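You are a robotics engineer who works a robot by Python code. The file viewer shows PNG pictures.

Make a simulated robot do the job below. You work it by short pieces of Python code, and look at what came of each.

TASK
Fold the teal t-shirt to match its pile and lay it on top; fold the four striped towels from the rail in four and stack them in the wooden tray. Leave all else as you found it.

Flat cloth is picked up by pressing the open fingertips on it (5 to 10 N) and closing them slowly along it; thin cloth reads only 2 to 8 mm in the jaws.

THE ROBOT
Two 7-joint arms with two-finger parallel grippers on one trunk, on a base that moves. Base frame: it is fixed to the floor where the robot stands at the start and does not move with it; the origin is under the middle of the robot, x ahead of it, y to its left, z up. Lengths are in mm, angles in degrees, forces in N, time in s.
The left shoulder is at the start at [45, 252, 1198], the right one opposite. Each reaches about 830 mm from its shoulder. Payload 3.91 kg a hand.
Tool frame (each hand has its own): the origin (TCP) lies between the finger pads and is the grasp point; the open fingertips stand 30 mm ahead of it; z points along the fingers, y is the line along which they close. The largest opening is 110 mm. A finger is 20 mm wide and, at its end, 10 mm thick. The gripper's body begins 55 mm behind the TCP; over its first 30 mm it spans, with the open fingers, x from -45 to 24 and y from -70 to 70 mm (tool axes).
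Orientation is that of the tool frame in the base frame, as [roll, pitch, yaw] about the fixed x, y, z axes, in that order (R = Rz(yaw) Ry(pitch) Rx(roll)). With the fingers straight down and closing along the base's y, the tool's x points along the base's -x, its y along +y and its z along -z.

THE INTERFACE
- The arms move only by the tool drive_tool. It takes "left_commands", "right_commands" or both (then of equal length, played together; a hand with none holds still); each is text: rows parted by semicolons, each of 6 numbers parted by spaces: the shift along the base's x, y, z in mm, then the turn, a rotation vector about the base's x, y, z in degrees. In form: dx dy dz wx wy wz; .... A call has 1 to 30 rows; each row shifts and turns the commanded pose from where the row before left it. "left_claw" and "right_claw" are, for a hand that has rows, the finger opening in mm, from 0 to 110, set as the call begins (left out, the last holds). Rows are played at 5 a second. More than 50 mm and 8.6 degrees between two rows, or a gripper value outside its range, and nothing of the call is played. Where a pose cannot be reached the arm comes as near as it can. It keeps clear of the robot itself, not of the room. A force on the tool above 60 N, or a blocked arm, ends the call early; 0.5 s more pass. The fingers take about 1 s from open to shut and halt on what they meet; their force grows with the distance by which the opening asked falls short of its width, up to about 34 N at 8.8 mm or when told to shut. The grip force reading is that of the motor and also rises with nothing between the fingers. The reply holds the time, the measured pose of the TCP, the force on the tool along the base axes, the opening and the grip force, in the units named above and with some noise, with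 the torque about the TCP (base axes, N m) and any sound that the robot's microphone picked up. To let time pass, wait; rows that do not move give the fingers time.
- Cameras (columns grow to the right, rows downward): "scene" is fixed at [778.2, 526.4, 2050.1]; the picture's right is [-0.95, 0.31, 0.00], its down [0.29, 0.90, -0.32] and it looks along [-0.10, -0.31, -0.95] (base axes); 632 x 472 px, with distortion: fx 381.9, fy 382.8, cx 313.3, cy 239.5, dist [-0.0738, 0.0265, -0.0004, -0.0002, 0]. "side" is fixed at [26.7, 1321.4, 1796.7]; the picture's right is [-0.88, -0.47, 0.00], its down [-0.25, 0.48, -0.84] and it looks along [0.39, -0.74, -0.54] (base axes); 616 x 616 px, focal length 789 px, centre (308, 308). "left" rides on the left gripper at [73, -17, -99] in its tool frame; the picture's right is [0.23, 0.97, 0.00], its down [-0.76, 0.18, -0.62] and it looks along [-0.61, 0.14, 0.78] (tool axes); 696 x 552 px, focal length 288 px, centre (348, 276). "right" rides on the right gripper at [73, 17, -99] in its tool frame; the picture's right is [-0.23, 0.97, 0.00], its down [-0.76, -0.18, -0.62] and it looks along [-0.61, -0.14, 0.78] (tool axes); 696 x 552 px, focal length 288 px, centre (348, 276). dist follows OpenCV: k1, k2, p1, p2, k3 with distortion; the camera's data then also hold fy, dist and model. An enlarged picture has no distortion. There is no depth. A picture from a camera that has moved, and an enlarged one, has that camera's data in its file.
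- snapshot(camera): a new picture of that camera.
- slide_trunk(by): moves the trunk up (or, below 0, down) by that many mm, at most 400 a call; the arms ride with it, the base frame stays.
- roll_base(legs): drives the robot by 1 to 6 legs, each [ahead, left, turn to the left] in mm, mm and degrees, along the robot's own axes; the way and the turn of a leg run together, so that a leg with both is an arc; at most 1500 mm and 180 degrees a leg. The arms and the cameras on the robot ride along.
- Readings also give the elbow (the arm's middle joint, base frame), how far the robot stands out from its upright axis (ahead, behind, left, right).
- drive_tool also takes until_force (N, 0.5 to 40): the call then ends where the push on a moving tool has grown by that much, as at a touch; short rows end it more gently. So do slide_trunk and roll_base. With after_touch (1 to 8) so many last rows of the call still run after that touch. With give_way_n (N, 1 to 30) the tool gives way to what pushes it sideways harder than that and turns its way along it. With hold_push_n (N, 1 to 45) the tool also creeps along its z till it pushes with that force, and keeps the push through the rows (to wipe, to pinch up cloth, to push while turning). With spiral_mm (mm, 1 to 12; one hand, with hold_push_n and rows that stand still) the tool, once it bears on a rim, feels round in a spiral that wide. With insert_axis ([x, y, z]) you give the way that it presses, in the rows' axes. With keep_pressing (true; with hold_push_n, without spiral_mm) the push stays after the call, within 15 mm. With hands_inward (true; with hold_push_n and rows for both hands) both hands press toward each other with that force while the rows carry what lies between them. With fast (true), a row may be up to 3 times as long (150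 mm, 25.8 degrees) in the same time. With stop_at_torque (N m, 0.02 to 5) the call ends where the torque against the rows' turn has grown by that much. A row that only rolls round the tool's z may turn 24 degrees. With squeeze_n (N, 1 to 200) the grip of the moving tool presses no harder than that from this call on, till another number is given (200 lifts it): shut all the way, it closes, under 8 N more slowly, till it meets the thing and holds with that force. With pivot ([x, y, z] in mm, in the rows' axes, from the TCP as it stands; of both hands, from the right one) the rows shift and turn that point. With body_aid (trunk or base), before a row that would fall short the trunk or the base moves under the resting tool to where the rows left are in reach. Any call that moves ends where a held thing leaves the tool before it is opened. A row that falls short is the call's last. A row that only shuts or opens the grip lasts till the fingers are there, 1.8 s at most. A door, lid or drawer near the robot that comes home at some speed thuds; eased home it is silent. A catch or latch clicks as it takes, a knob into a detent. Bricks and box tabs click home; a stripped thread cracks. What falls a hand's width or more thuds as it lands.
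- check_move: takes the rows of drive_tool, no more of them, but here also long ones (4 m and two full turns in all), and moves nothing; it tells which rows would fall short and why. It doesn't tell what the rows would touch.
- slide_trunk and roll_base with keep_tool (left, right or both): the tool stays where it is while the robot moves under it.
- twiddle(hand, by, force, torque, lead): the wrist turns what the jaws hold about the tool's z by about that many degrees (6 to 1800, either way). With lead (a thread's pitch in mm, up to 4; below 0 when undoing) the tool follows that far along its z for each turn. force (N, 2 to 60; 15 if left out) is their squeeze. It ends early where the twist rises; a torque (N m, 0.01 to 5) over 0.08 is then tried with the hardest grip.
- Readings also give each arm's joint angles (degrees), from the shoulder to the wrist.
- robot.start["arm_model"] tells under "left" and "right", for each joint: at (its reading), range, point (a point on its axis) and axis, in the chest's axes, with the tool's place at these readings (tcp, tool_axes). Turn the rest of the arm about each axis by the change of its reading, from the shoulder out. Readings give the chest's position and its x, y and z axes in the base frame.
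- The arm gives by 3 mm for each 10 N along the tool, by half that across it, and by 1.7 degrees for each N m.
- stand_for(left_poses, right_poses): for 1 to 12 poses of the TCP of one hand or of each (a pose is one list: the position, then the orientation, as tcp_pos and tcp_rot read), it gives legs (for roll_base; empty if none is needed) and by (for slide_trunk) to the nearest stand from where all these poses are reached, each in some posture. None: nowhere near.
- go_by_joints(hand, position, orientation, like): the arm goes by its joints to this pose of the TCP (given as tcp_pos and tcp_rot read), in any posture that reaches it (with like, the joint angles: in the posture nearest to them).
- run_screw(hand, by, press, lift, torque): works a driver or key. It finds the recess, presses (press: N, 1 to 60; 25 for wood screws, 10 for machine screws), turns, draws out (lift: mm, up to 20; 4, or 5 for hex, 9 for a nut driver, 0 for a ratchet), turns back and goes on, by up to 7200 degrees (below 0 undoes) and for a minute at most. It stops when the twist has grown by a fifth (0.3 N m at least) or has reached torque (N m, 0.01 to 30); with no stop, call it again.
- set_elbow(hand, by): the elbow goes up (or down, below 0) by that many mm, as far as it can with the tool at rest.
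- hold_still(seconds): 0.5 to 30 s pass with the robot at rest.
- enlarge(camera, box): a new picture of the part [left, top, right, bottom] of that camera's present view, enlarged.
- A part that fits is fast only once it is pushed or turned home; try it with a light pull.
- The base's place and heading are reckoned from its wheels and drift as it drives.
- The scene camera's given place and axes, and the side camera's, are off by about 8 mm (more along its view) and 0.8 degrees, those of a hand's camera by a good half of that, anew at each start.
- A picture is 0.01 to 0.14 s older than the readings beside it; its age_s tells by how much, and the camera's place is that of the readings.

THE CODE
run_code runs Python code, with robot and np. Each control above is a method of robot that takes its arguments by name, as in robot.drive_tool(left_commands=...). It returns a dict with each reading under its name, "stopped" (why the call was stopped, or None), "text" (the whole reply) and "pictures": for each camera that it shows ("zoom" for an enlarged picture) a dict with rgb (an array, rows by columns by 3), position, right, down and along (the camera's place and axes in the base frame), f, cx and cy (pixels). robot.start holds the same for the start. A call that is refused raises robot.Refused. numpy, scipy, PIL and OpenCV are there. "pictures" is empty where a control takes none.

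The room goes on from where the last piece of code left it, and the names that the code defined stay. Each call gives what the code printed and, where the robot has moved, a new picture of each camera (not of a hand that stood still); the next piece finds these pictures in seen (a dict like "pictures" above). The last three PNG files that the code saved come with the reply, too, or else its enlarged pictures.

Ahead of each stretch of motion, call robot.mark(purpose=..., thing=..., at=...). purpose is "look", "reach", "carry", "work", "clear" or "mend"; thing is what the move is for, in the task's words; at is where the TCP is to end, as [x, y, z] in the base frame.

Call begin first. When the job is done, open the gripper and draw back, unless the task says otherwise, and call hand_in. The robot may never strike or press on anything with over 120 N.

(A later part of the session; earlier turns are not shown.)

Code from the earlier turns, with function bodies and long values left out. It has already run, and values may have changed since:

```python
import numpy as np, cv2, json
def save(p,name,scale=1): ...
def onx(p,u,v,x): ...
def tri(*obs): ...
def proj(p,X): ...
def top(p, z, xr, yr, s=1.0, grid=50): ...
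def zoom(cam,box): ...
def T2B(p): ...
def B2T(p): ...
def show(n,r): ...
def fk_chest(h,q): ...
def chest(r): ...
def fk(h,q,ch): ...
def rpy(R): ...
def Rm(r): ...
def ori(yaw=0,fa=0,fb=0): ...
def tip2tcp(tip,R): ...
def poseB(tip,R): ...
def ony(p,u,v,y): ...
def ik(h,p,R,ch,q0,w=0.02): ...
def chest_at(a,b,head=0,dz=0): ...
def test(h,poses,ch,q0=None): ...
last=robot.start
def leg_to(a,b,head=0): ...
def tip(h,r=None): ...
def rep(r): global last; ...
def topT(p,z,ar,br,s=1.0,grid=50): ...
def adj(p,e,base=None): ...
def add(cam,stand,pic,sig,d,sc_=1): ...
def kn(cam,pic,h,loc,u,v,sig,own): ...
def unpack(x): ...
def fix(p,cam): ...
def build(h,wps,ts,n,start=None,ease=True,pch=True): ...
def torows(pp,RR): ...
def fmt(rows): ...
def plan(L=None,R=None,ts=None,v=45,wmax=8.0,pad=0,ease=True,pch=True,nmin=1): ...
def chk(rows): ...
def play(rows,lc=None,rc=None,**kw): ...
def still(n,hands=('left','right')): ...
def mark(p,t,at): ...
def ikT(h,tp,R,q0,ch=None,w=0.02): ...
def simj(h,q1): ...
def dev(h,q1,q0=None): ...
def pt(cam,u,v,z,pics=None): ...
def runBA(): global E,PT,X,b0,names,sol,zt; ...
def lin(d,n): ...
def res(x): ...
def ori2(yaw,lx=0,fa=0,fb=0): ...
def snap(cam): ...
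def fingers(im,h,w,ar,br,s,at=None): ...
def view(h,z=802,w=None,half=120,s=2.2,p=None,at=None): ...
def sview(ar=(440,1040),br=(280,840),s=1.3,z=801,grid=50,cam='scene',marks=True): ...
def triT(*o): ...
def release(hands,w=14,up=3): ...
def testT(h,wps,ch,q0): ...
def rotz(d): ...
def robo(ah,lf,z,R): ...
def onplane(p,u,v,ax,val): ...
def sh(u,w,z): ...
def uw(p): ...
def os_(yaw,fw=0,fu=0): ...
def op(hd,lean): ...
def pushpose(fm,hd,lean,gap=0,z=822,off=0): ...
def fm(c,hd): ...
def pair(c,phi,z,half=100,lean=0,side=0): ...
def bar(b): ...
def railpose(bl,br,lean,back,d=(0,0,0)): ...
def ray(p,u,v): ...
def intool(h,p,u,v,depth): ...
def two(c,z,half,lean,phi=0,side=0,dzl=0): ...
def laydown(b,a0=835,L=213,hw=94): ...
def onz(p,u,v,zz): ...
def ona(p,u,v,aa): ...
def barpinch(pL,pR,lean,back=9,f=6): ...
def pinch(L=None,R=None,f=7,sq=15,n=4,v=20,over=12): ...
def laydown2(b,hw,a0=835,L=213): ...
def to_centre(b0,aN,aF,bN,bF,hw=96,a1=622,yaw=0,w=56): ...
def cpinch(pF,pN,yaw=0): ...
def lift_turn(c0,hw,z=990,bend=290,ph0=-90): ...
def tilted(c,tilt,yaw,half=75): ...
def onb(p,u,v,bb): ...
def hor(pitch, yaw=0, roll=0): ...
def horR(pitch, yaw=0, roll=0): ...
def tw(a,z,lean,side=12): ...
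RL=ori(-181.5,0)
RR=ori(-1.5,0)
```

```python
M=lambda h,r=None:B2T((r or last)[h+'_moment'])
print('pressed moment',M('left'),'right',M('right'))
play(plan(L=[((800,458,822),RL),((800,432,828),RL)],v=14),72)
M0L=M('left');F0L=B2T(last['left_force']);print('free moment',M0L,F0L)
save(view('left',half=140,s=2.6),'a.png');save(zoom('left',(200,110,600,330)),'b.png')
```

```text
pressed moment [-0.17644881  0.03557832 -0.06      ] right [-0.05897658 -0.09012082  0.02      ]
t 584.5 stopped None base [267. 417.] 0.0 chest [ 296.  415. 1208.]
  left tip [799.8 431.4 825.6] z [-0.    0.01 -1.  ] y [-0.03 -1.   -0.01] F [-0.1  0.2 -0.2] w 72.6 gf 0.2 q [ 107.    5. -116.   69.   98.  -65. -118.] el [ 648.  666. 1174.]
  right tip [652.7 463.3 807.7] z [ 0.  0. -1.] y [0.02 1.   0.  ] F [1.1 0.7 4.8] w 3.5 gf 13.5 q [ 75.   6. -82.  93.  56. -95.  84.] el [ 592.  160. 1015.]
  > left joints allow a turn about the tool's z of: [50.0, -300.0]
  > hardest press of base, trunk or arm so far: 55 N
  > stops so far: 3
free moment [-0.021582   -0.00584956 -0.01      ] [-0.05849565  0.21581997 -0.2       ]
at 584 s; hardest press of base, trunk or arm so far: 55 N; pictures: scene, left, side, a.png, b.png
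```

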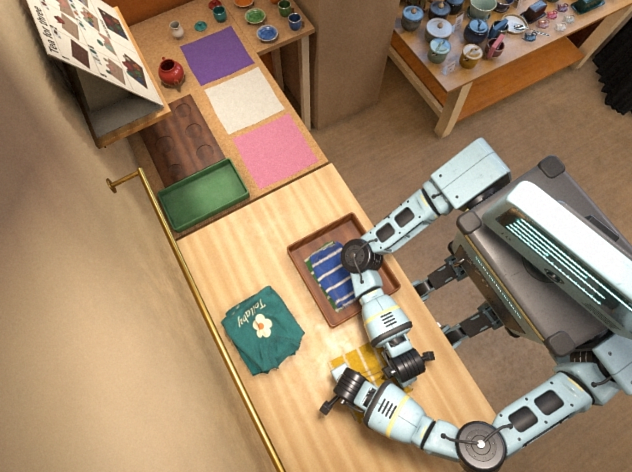

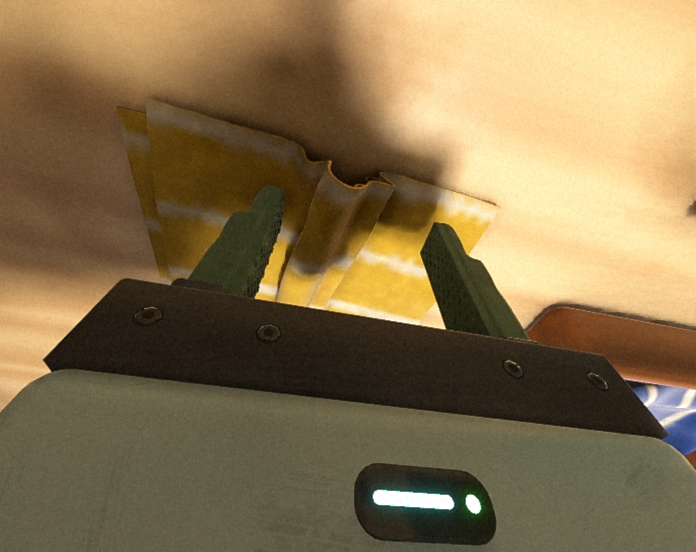

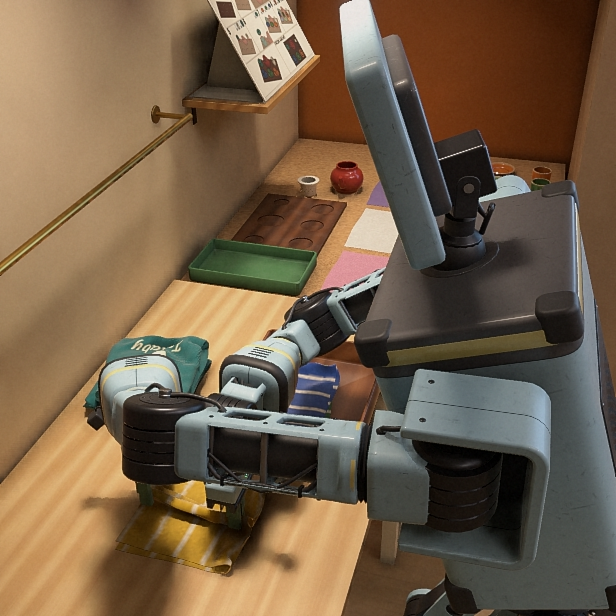

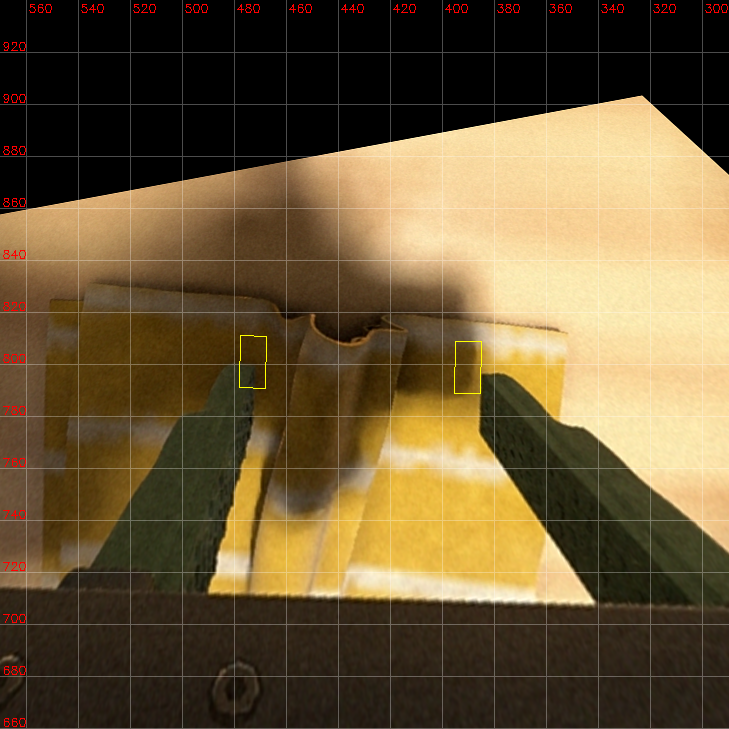

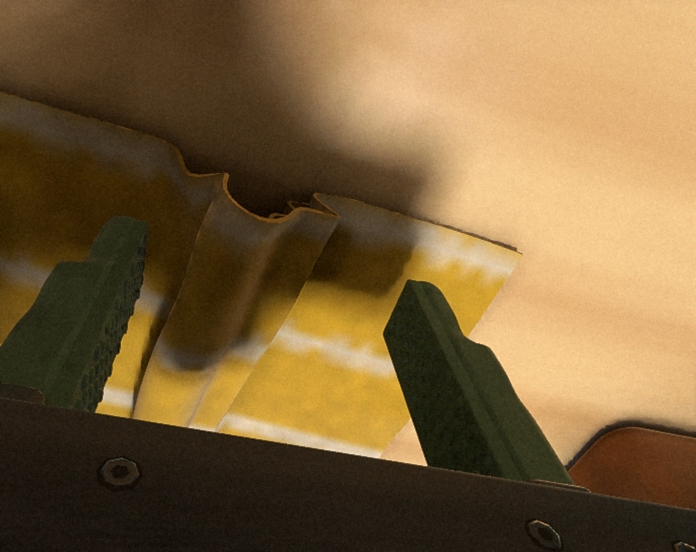

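```python
def cop(h,M0,F0):
    dM=M(h)-M0;dF=B2T(last[h+'_force'])-F0
    return round(float((dM[0]-0.03*dF[1])/max(dF[2],1)*1000),1),round(float(dF[2]),1)
play(plan(L=[((800,439,815),RL),((800,439,804),RL)],v=12),65)
rep(robot.drive_tool(left_commands=fmt(np.zeros((4,6))),hold_push_n=8))
print('centre of pressure',cop('left',M0L,F0L),tip('left')[1][:,1].round(3))
save(zoom('left',(200,110,600,330)),'b.png')
```

```text
t 585.4 stopped None base [267. 417.] 0.0 chest [ 297.  414. 1207.]
  left tip [800.1 438.6 804.2] z [-0.    0.01 -1.  ] y [-0.03 -1.   -0.01] F [ 0.   0.2 -0.1] w 64.5 gf 0.1 q [ 106.    5. -118.   68.   98.  -62. -119.] el [ 648.  666. 1164.]
  right tip [652.9 463.1 807.6] z [ 0.  0. -1.] y [0.02 1.   0.  ] F [1.  0.9 5. ] w 3.5 gf 13.8 q [ 75.   6. -82.  93.  56. -96.  85.] el [ 593.  160. 1014.]
  > left joints allow a turn about the tool's z of: [50.0, -300.0]
  > hardest press of base, trunk or arm so far: 55 N
  > stops so far: 3
t 586.3 stopped None base [267. 417.] 0.0 chest [ 295.  415. 1207.]
  left tip [800.2 438.5 800.1] z [ 0. -0. -1.] y [-0.03 -1.   -0.  ] F [-2.1  1.8 10.2] w 64.5 gf 0.0 q [ 105.    4. -118.   67.   97.  -62. -119.] el [ 648.  666. 1160.]
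  right tip [651.9 463.1 807.5] z [ 0.  0. -1.] y [0.02 1.   0.  ] F [0.8 0.9 6. ] w 3.5 gf 13.9 q [ 75.   6. -82.  93.  56. -96.  84.] el [ 593.  160. 1014.]
  > left joints allow a turn about the tool's z of: [50.0, -300.0]
  > hardest press of base, trunk or arm so far: 55 N
  > stops so far: 3
centre of pressure (-14.5, 10.4) [-0.026 -1.    -0.   ]
at 586 s; hardest press of base, trunk or arm so far: 55 N; pictures: scene, left, side, b.png
```

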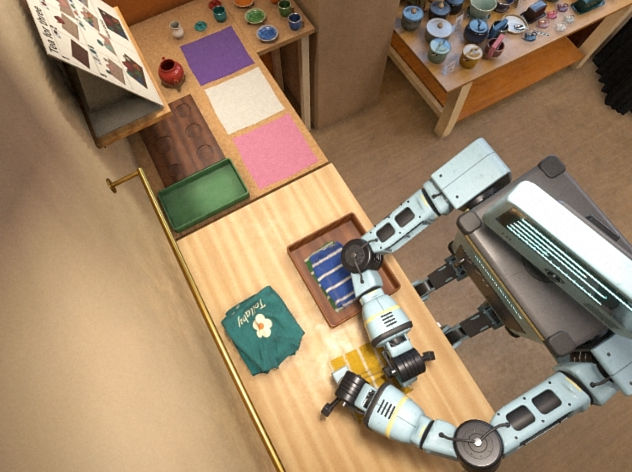

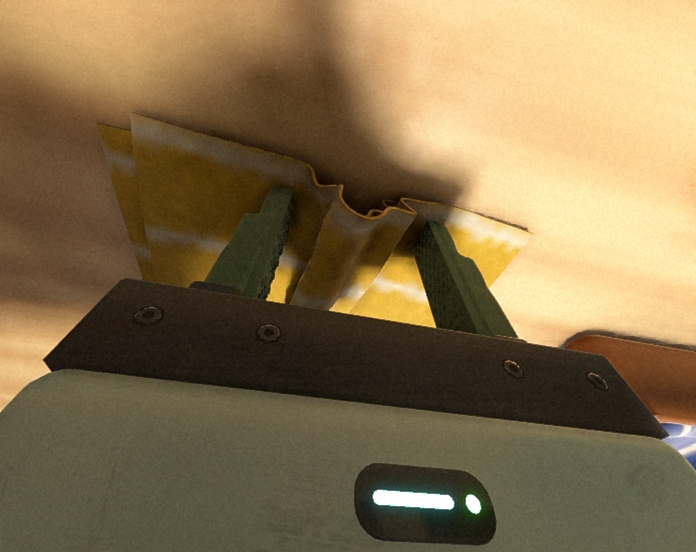

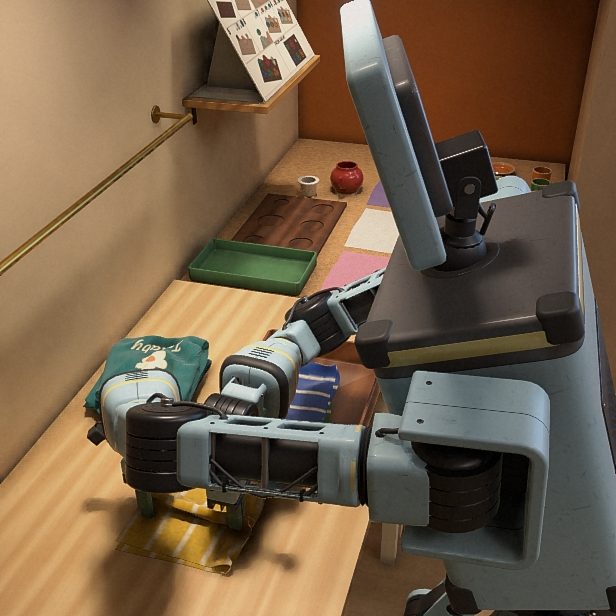

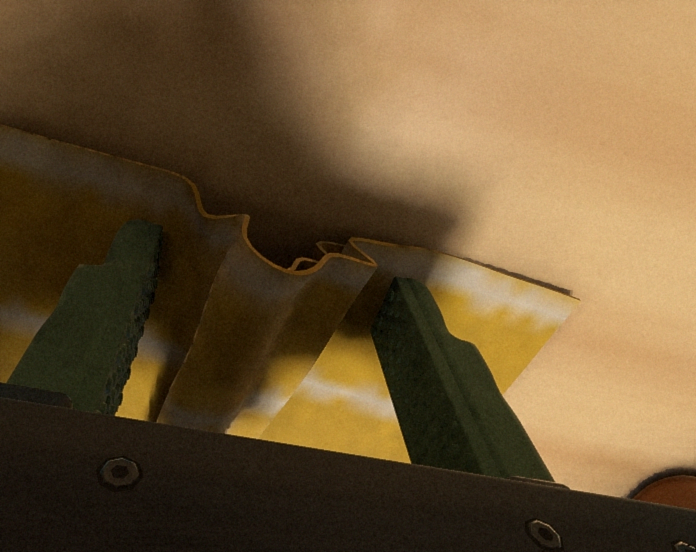

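```python
rows=np.zeros((5,6));rows[0,3]=-0.35;rows[1:4,1]=3.5
play({'left':rows},110,hold_push_n=8)
print('centre of pressure',cop('left',M0L,F0L),tip('left')[1][:,1].round(3))
save(view('left',half=140,s=2.6),'a.png');save(zoom('left',(170,110,570,330)),'b.png')
```

```text
t 587.6 stopped None base [267. 417.] 0.0 chest [ 296.  414. 1207.]
  left tip [801.5 446.5 800.4] z [-0. -0. -1.] y [-0.03 -1.    0.  ] F [-2.2 -2.   7.9] w 109.8 gf 0.0 q [ 105.    6. -118.   68.   97.  -62. -120.] el [ 647.  675. 1160.]
  right tip [652.1 462.5 806.6] z [ 0.  0. -1.] y [0.02 1.   0.  ] F [0.8 0.9 2.4] w 3.5 gf 13.5 q [ 75.   6. -82.  93.  56. -96.  84.] el [ 592.  160. 1014.]
  > left joints allow a turn about the tool's z of: [50.0, -300.0]
  > hardest press of base, trunk or arm so far: 55 N
  > stops so far: 3
centre of pressure (20.3, 8.1) [-0.026 -1.     0.003]
at 588 s; hardest press of base, trunk or arm so far: 55 N; pictures: scene, left, side, a.png, b.png
```

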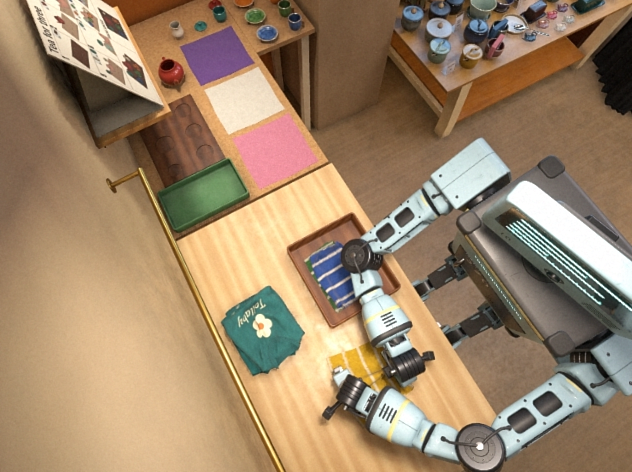

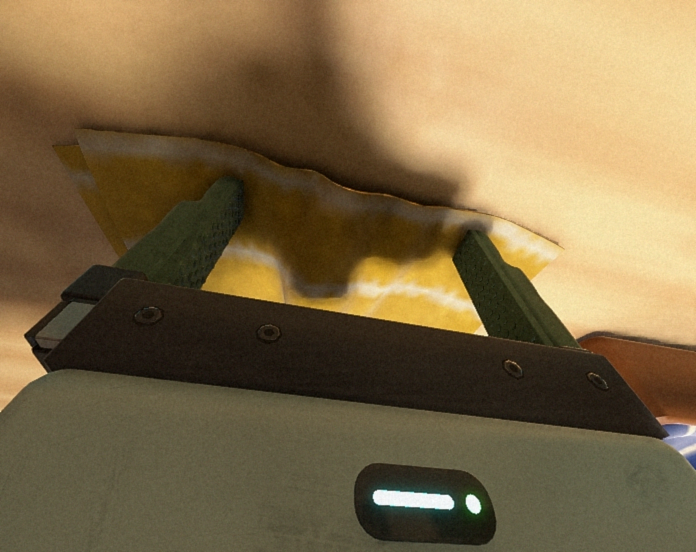

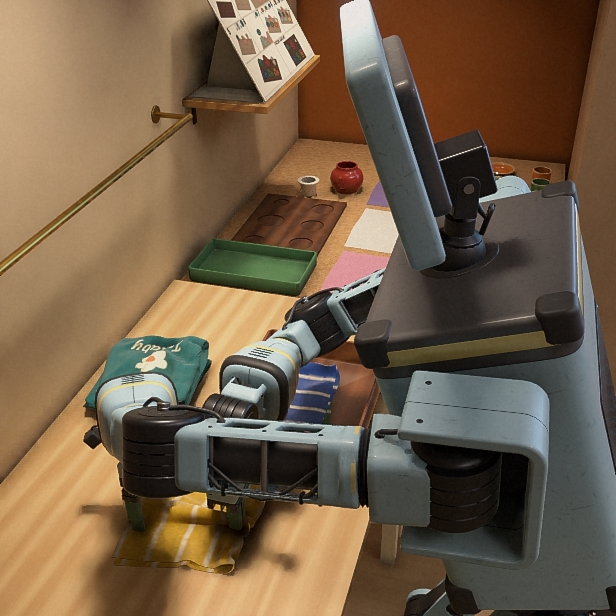

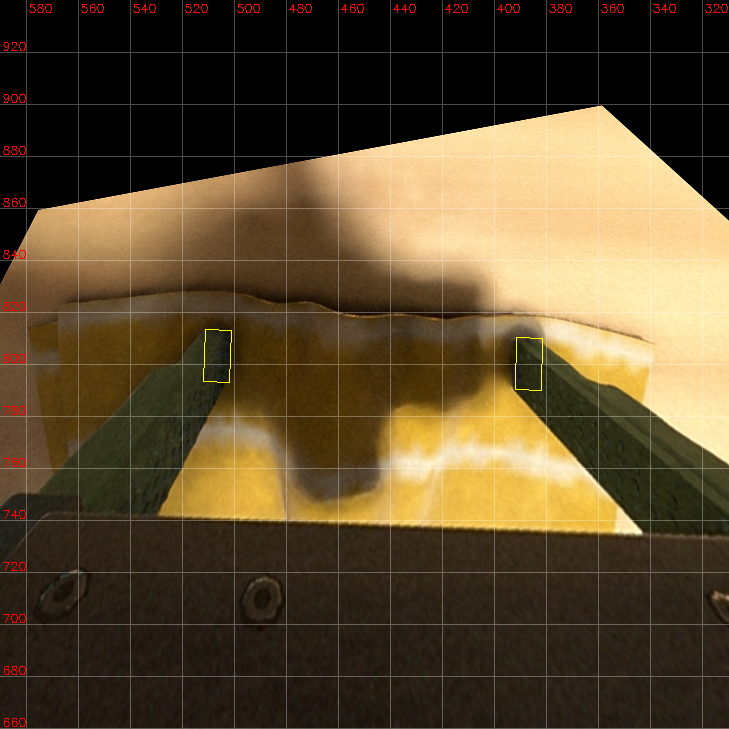

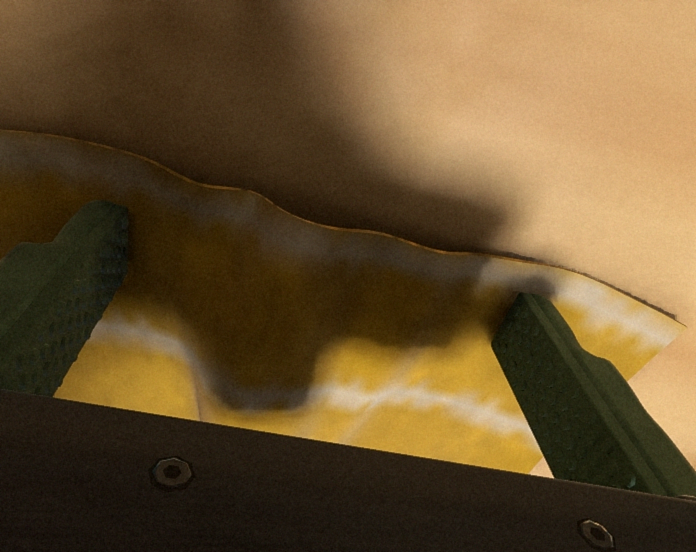

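```python
rows=plan(L=[((801,447,815),RL),((798,456,830),RL)],R=[((653,463,812),RR),((655,463,842),RR)],v=14)
play({h:r[:2] for h,r in rows.items()})
play({h:r[2:] for h,r in rows.items()},lc=72)
M0L=M('left');F0L=B2T(last['left_force'])
save(view('left',half=140,s=2.6),'a.png');save(zoom('left',(170,110,570,330)),'b.png')
save(zoom('side',(90,470,280,600)),'c.png')
```

```text
t 588.4 stopped None base [267. 417.] 0.0 chest [ 297.  414. 1207.]
  left tip [801.6 450.1 817.1] z [-0. -0. -1.] y [-0.03 -1.    0.  ] F [-0.  -0.1 -0.3] w 110.0 gf 0.0 q [ 107.    7. -117.   71.   97.  -63. -119.] el [ 648.  682. 1171.]
  right tip [654.3 463.5 816.1] z [-0.  0. -1.] y [0.02 1.   0.  ] F [0.3 0.5 0. ] w 3.5 gf 13.5 q [ 76.   5. -81.  94.  56. -97.  85.] el [ 595.  161. 1017.]
  > left joints allow a turn about the tool's z of: [50.0, -300.0]
  > right joints allow a turn about the tool's z of: [110.0, -260.0]
  > hardest press of base, trunk or arm so far: 55 N
  > stops so far: 3
t 589.3 stopped None base [267. 417.] 0.0 chest [ 297.  414. 1207.]
  left tip [798.3 458.  827. ] z [-0. -0. -1.] y [-0.03 -1.    0.  ] F [-0.1  0.  -0.3] w 73.9 gf 0.9 q [ 108.    9. -117.   74.   97.  -64. -118.] el [ 648.  693. 1179.]
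  right tip [655.3 463.3 840.6] z [-0.  0. -1.] y [ 0.02  1.   -0.  ] F [0.2 0.3 0.1] w 3.5 gf 13.3 q [ 77.   5. -79.  96.  58. -99.  86.] el [ 601.  161. 1026.]
  > left joints allow a turn about the tool's z of: [50.0, -300.0]
  > right joints allow a turn about the tool's z of: [100.0, -260.0]
  > hardest press of base, trunk or arm so far: 55 N
  > stops so far: 3
at 589 s; hardest press of base, trunk or arm so far: 55 N; pictures: scene, right, left, side, a.png, b.png, c.png
```

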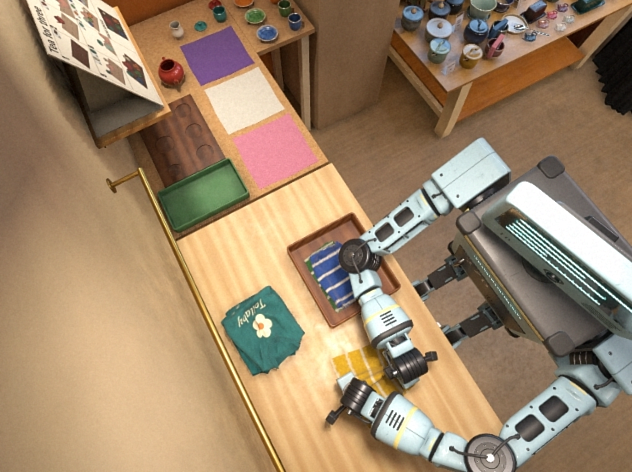

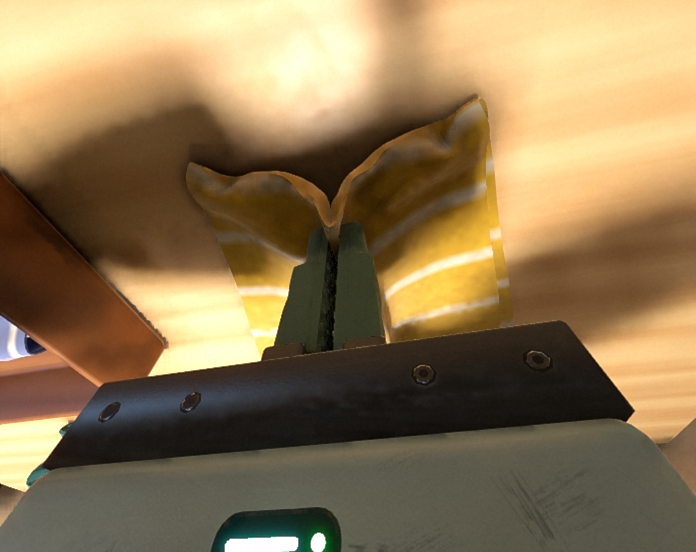

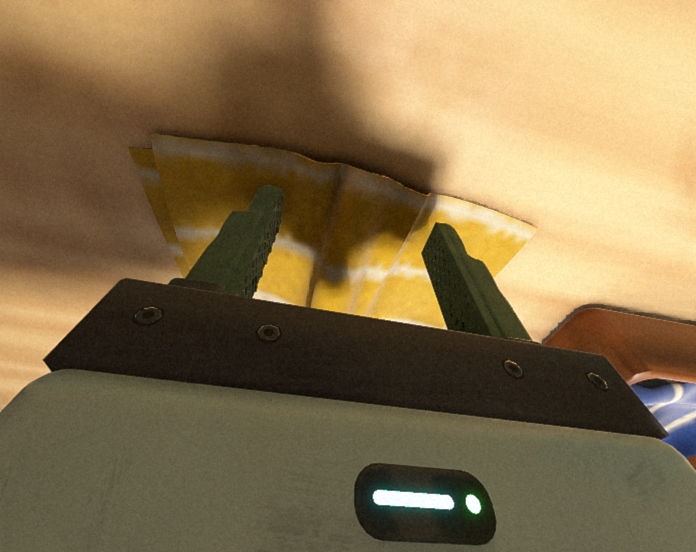

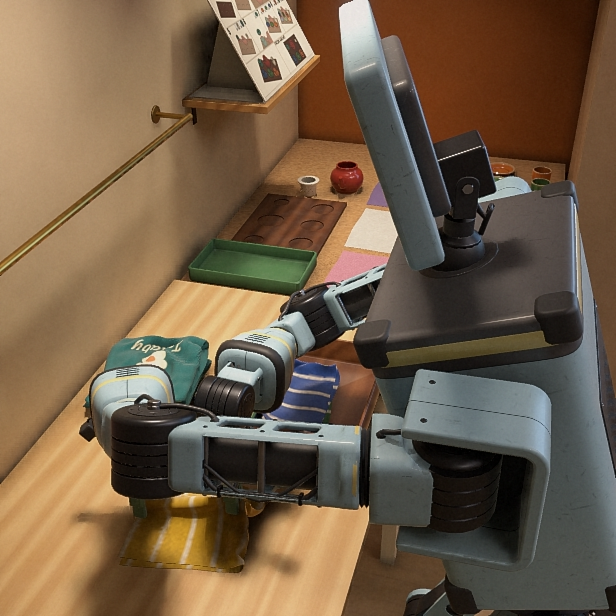

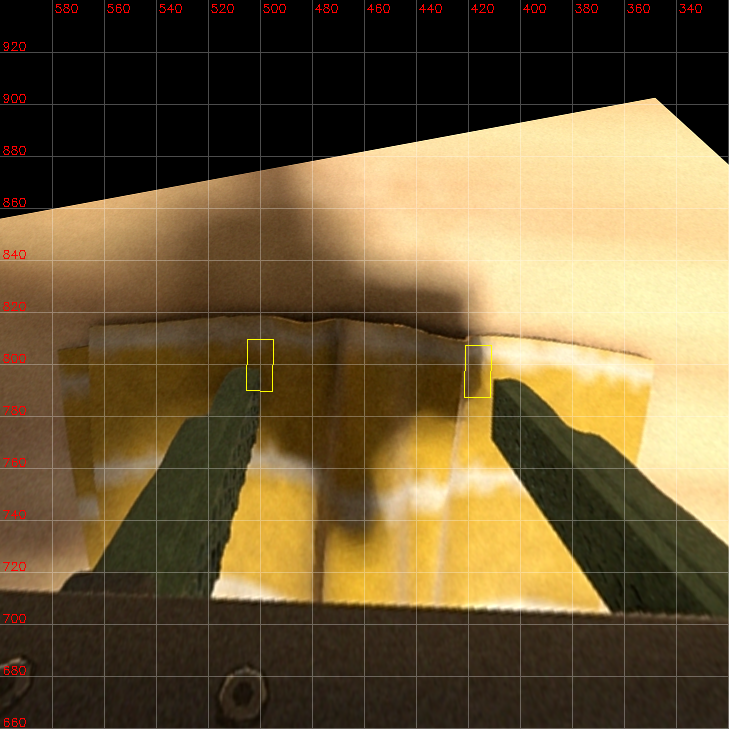

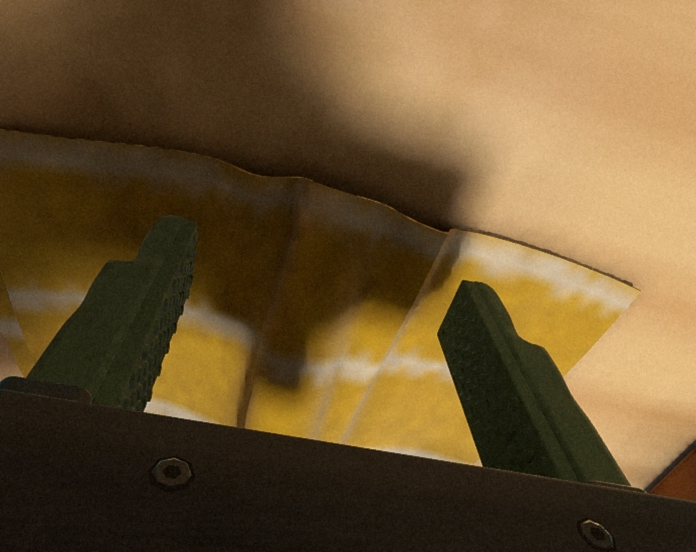

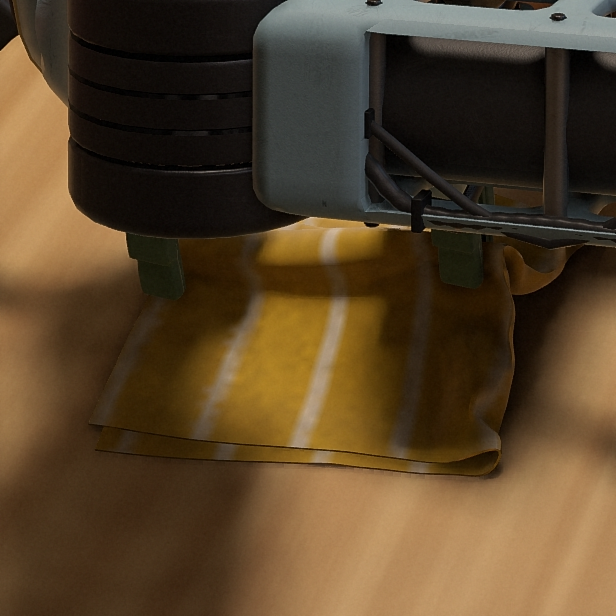

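```python
def balance(hs,M0,F0,f=8,tol=9,span=37):
    for it in range(3):
        e={h:cop(h,M0[h],F0[h]) for h in hs};print('cop',e,{h:tip(h)[1][2,1].round(4) for h in hs})
        if all(abs(v[0])<=tol for v in e.values()): return
        rows={h:np.zeros((2,6)) for h in hs}
        for h in hs:
            if abs(e[h][0])>tol*0.6: rows[h][0,3]=np.clip(e[h][0]*0.016,-0.5,0.5)
        play(rows,hold_push_n=f)
    print('cop',{h:cop(h,M0[h],F0[h]) for h in hs})
rows=plan(L=[((794,457,814),RL),((793,457,804),RL)],v=12)
if chk(rows):
    play(rows)
    rep(robot.drive_tool(left_commands=fmt(np.zeros((4,6))),hold_push_n=9))
    balance(('left',),{'left':M0L},{'left':F0L},f=9)
    save(zoom('left',(200,110,600,330)),'a.png')
    play(still(3,('left',)),0,hold_push_n=9,squeeze_n=15)
    save(zoom('left',(270,110,470,290)),'b.png')
```

```text
2 rows: every row is in reach
t 590.3 stopped None base [267. 417.] 0.0 chest [ 296.  414. 1207.]
  left tip [793.1 457.8 803.7] z [ 0.  0. -1.] y [-0.03 -1.   -0.  ] F [0. 0. 0.] w 71.1 gf 0.0 q [ 106.    8. -119.   73.   96.  -62. -117.] el [ 648.  688. 1169.]
  right tip [655.3 463.4 840.6] z [-0.  0. -1.] y [0.02 1.   0.  ] F [0.2 0.6 0.2] w 3.5 gf 13.3 q [ 77.   5. -79.  95.  58. -99.  86.] el [ 601.  161. 1026.]
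  > left joints allow a turn about the tool's z of: [50.0, -300.0]
  > hardest press of base, trunk or arm so far: 55 N
  > stops so far: 3
t 591.5 stopped None base [267. 417.] 0.0 chest [ 296.  414. 1207.]
  left tip [793.4 457.4 800.4] z [ 0. -0. -1.] y [-0.03 -1.    0.  ] F [-1.7  2.3  9.9] w 70.8 gf 0.1 q [ 106.    8. -118.   72.   95.  -61. -118.] el [ 646.  687. 1165.]
  right tip [654.5 463.3 840.4] z [-0.  0. -1.] y [ 0.02  1.   -0.  ] F [0.2 0.5 0.2] w 3.5 gf 13.6 q [ 77.   5. -79.  95.  58. -99.  86.] el [ 601.  161. 1026.]
  > left joints allow a turn about the tool's z of: [50.0, -300.0]
  > hardest press of base, trunk or arm so far: 55 N
  > stops so far: 3
cop {'left': (-19.5, 10.2)} {'left': np.float64(0.0)}
t 592.1 stopped None base [267. 417.] 0.0 chest [ 296.  414. 1207.]
  left tip [793.4 457.3 800.4] z [ 0. -0. -1.] y [-0.03 -1.    0.  ] F [-1.7  2.   9.5] w 70.8 gf 0.0 q [ 106.    8. -118.   72.   95.  -61. -118.] el [ 646.  687. 1165.]
  right tip [654.7 463.3 840.7] z [-0.  0. -1.] y [0.02 1.   0.  ] F [0.2 0.4 0.2] w 3.5 gf 12.7 q [ 77.   5. -79.  95.  58. -99.  86.] el [ 601.  161. 1026.]
  > left joints allow a turn about the tool's z of: [50.0, -300.0]
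  > hardest press of base, trunk or arm so far: 55 N
  > stops so far: 3
cop {'left': (-19.0, 9.8)} {'left': np.float64(0.0)}
t 592.7 stopped None base [267. 417.] 0.0 chest [ 296.  414. 1207.]
  left tip [793.5 457.4 800.4] z [ 0. -0. -1.] y [-0.03 -1.    0.  ] F [-1.6  1.1  9.6] w 70.8 gf 0.1 q [ 106.    8. -118.   72.   96.  -61. -118.] el [ 647.  688. 1165.]
  right tip [654.8 463.2 840.8] z [-0.  0. -1.] y [0.02 1.   0.  ] F [0.2 0.6 0.1] w 3.5 gf 13.5 q [ 77.   5. -79.  95.  58. -99.  86.] el [ 601.  161. 1026.]
  > left joints allow a turn about the tool's z of: [50.0, -300.0]
  > hardest press of base, trunk or arm so far: 55 N
  > stops so far: 3
cop {'left': (4.9, 9.9)} {'left': np.float64(0.0035)}
t 596.9 stopped None base [267. 417.] 0.0 chest [ 296.  414. 1207.]
  left tip [793.9 457.2 800.4] z [ 0.01 -0.01 -1.  ] y [-0.02 -1.    0.01] F [0.  0.  8.5] w 11.9 gf 13.4 q [ 106.    9. -118.   73.   95.  -61. -118.] el [ 647.  690. 1164.]
  right tip [654.9 463.1 840.9] z [-0.  0. -1.] y [0.02 1.   0.  ] F [0.1 0.3 0.3] w 3.5 gf 13.0 q [ 77.   5. -79.  95.  58. -99.  86.] el [ 601.  161. 1026.]
  > left joints allow a turn about the tool's z of: [50.0, -300.0]
  > hardest press of base, trunk or arm so far: 55 N
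  > stops so far: 3
at 597 s; hardest press of base, trunk or arm so far: 55 N; pictures: scene, left, side, a.png, b.png
```

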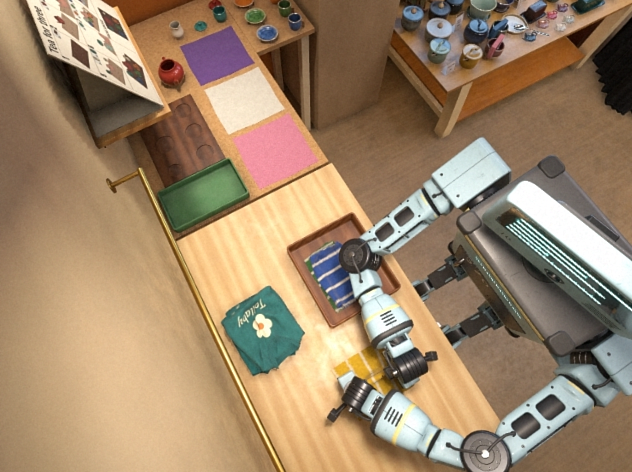

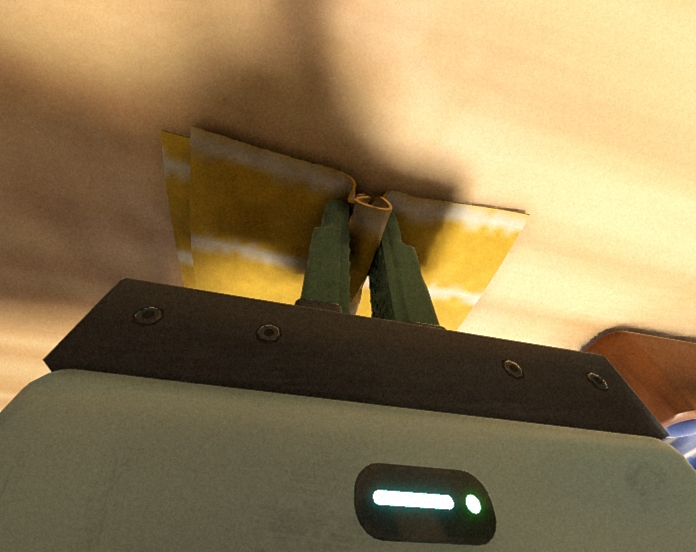

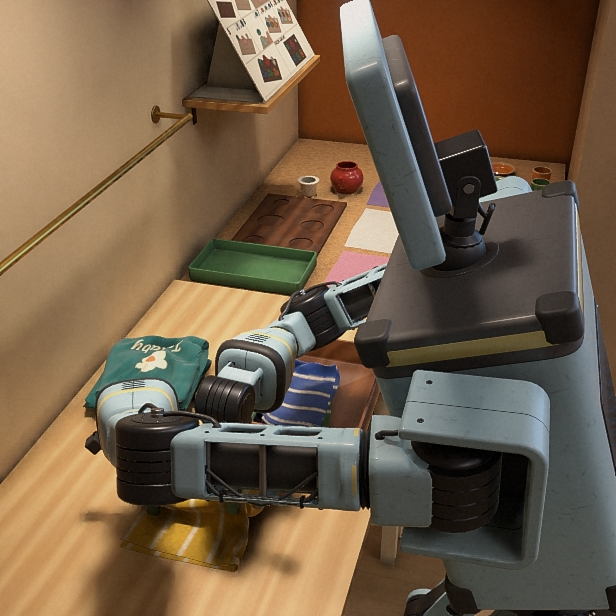

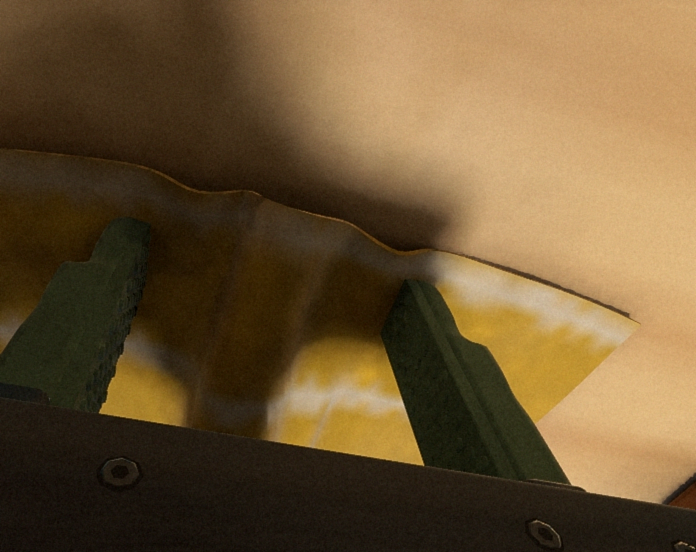

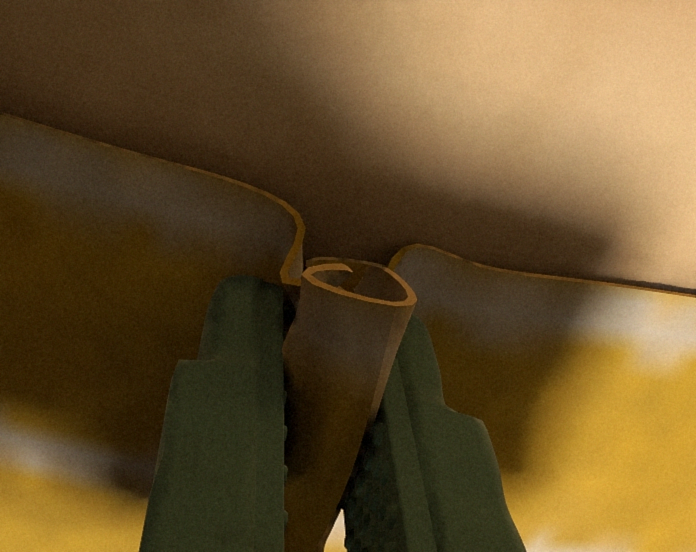

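```python
play(still(1,('left',)),21,hold_push_n=7)
save(zoom('left',(290,140,450,280)),'a.png')
play(still(3,('left',)),0,hold_push_n=7,squeeze_n=200)
save(zoom('left',(290,140,450,280)),'b.png')
```

```text
t 597.5 stopped None base [267. 417.] 0.0 chest [ 296.  414. 1207.]
  left tip [794.4 457.1 800.4] z [ 0.   -0.01 -1.  ] y [-0.02 -1.    0.01] F [-0.4  0.5  8.7] w 20.7 gf 0.1 q [ 105.    8. -118.   72.   95.  -61. -118.] el [ 647.  688. 1163.]
  right tip [654.8 463.3 840.9] z [-0.  0. -1.] y [0.02 1.   0.  ] F [0.1 0.4 0.3] w 3.5 gf 13.6 q [ 77.   5. -79.  95.  58. -99.  86.] el [ 601.  161. 1026.]
  > left joints allow a turn about the tool's z of: [50.0, -300.0]
  > hardest press of base, trunk or arm so far: 55 N
  > stops so far: 3
t 598.9 stopped None base [267. 417.] 0.0 chest [ 296.  414. 1207.]
  left tip [793.5 457.4 800.7] z [-0.   -0.01 -1.  ] y [-0.02 -1.    0.01] F [-1.2  1.1  6.9] w 4.4 gf 34.0 q [ 105.    8. -118.   72.   95.  -62. -118.] el [ 647.  689. 1163.]
  right tip [654.9 463.3 840.9] z [-0.  0. -1.] y [0.02 1.   0.  ] F [0.1 0.3 0.3] w 3.5 gf 13.0 q [ 77.   5. -79.  95.  58. -99.  86.] el [ 601.  161. 1026.]
  > left joints allow a turn about the tool's z of: [50.0, -300.0]
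  > hardest press of base, trunk or arm so far: 55 N
  > stops so far: 3
at 599 s; hardest press of base, trunk or arm so far: 55 N; pictures: scene, left, side, a.png, b.png
```

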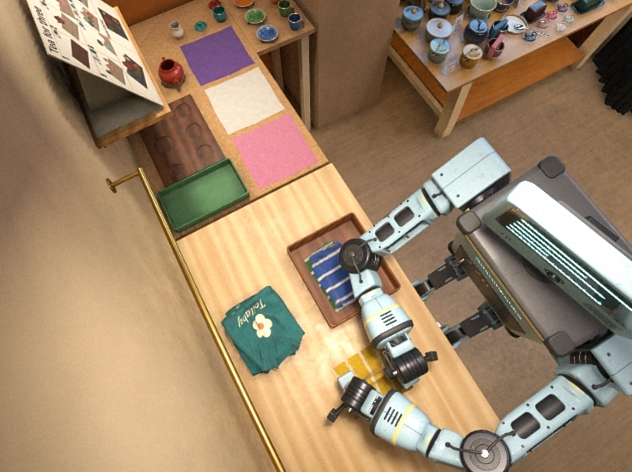

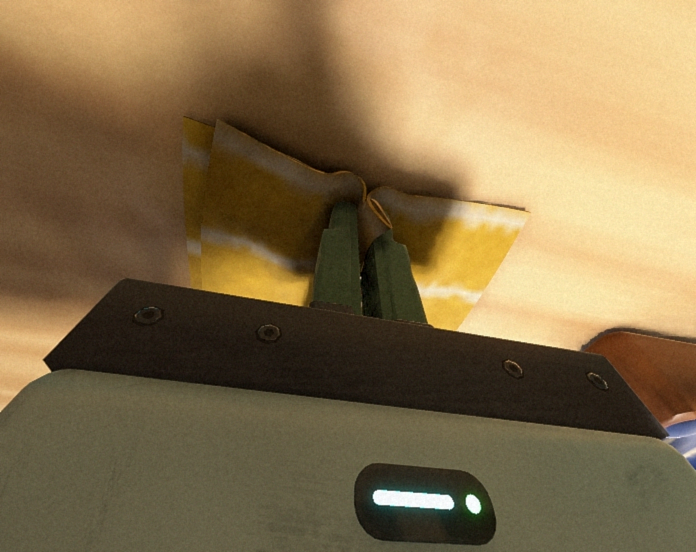

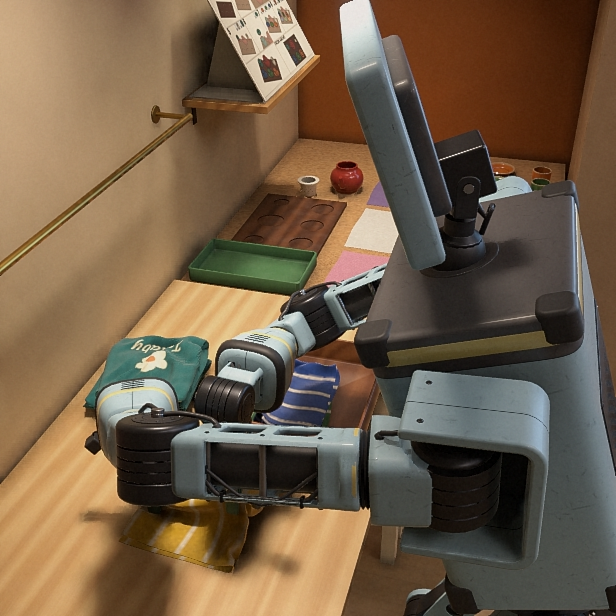

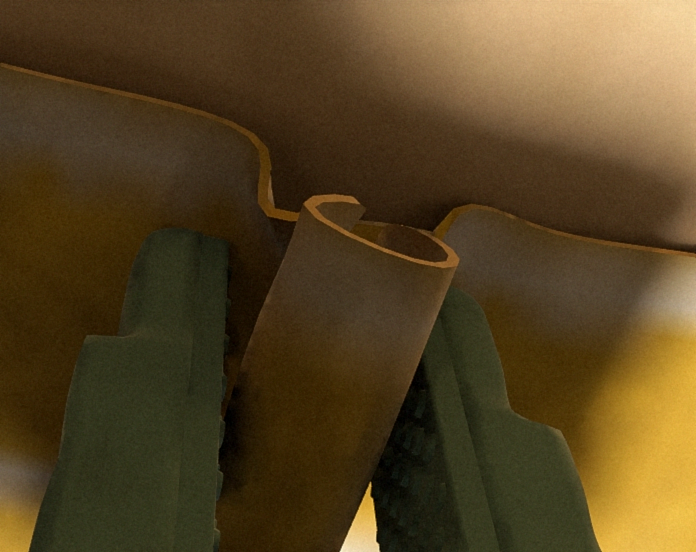

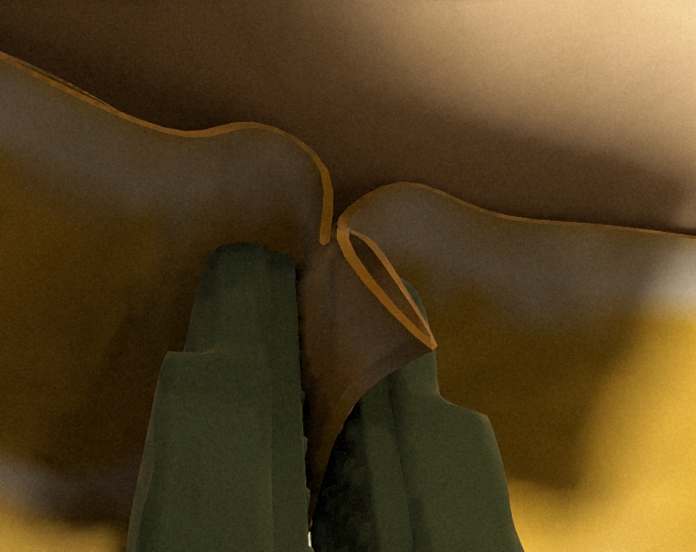

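```python
mark('work','striped towel',(726,460,862))
play(plan(L=[((797,458,862),RL)],R=[((653,463,862),RR)],v=18))
save(zoom('left',(250,90,490,290)),'a.png');save(zoom('side',(90,470,280,600)),'b.png');save(zoom('right',(200,90,480,340)),'c.png')
```

```text
t 600.4 stopped None base [267. 417.] 0.0 chest [ 296.  414. 1208.]
  left tip [796.2 458.1 858.5] z [-0. -0. -1.] y [-0.03 -1.    0.  ] F [-0.3  0.1 -0.5] w 4.4 gf 34.1 q [ 111.   10. -115.   77.   98.  -66. -118.] el [ 647.  701. 1199.]
  right tip [653.5 463.4 862.5] z [-0.   -0.01 -1.  ] y [ 0.03  1.   -0.01] F [0.4 0.3 0.4] w 3.5 gf 13.3 q [  78.    5.  -78.   97.   60. -102.   87.] el [ 604.  164. 1035.]
  > left joints allow a turn about the tool's z of: [50.0, -300.0]
  > right joints allow a turn about the tool's z of: [90.0, -260.0]
  > hardest press of base, trunk or arm so far: 55 N
  > stops so far: 3
at 601 s; hardest press of base, trunk or arm so far: 55 N; pictures: scene, right, left, side, a.png, b.png, c.png
```

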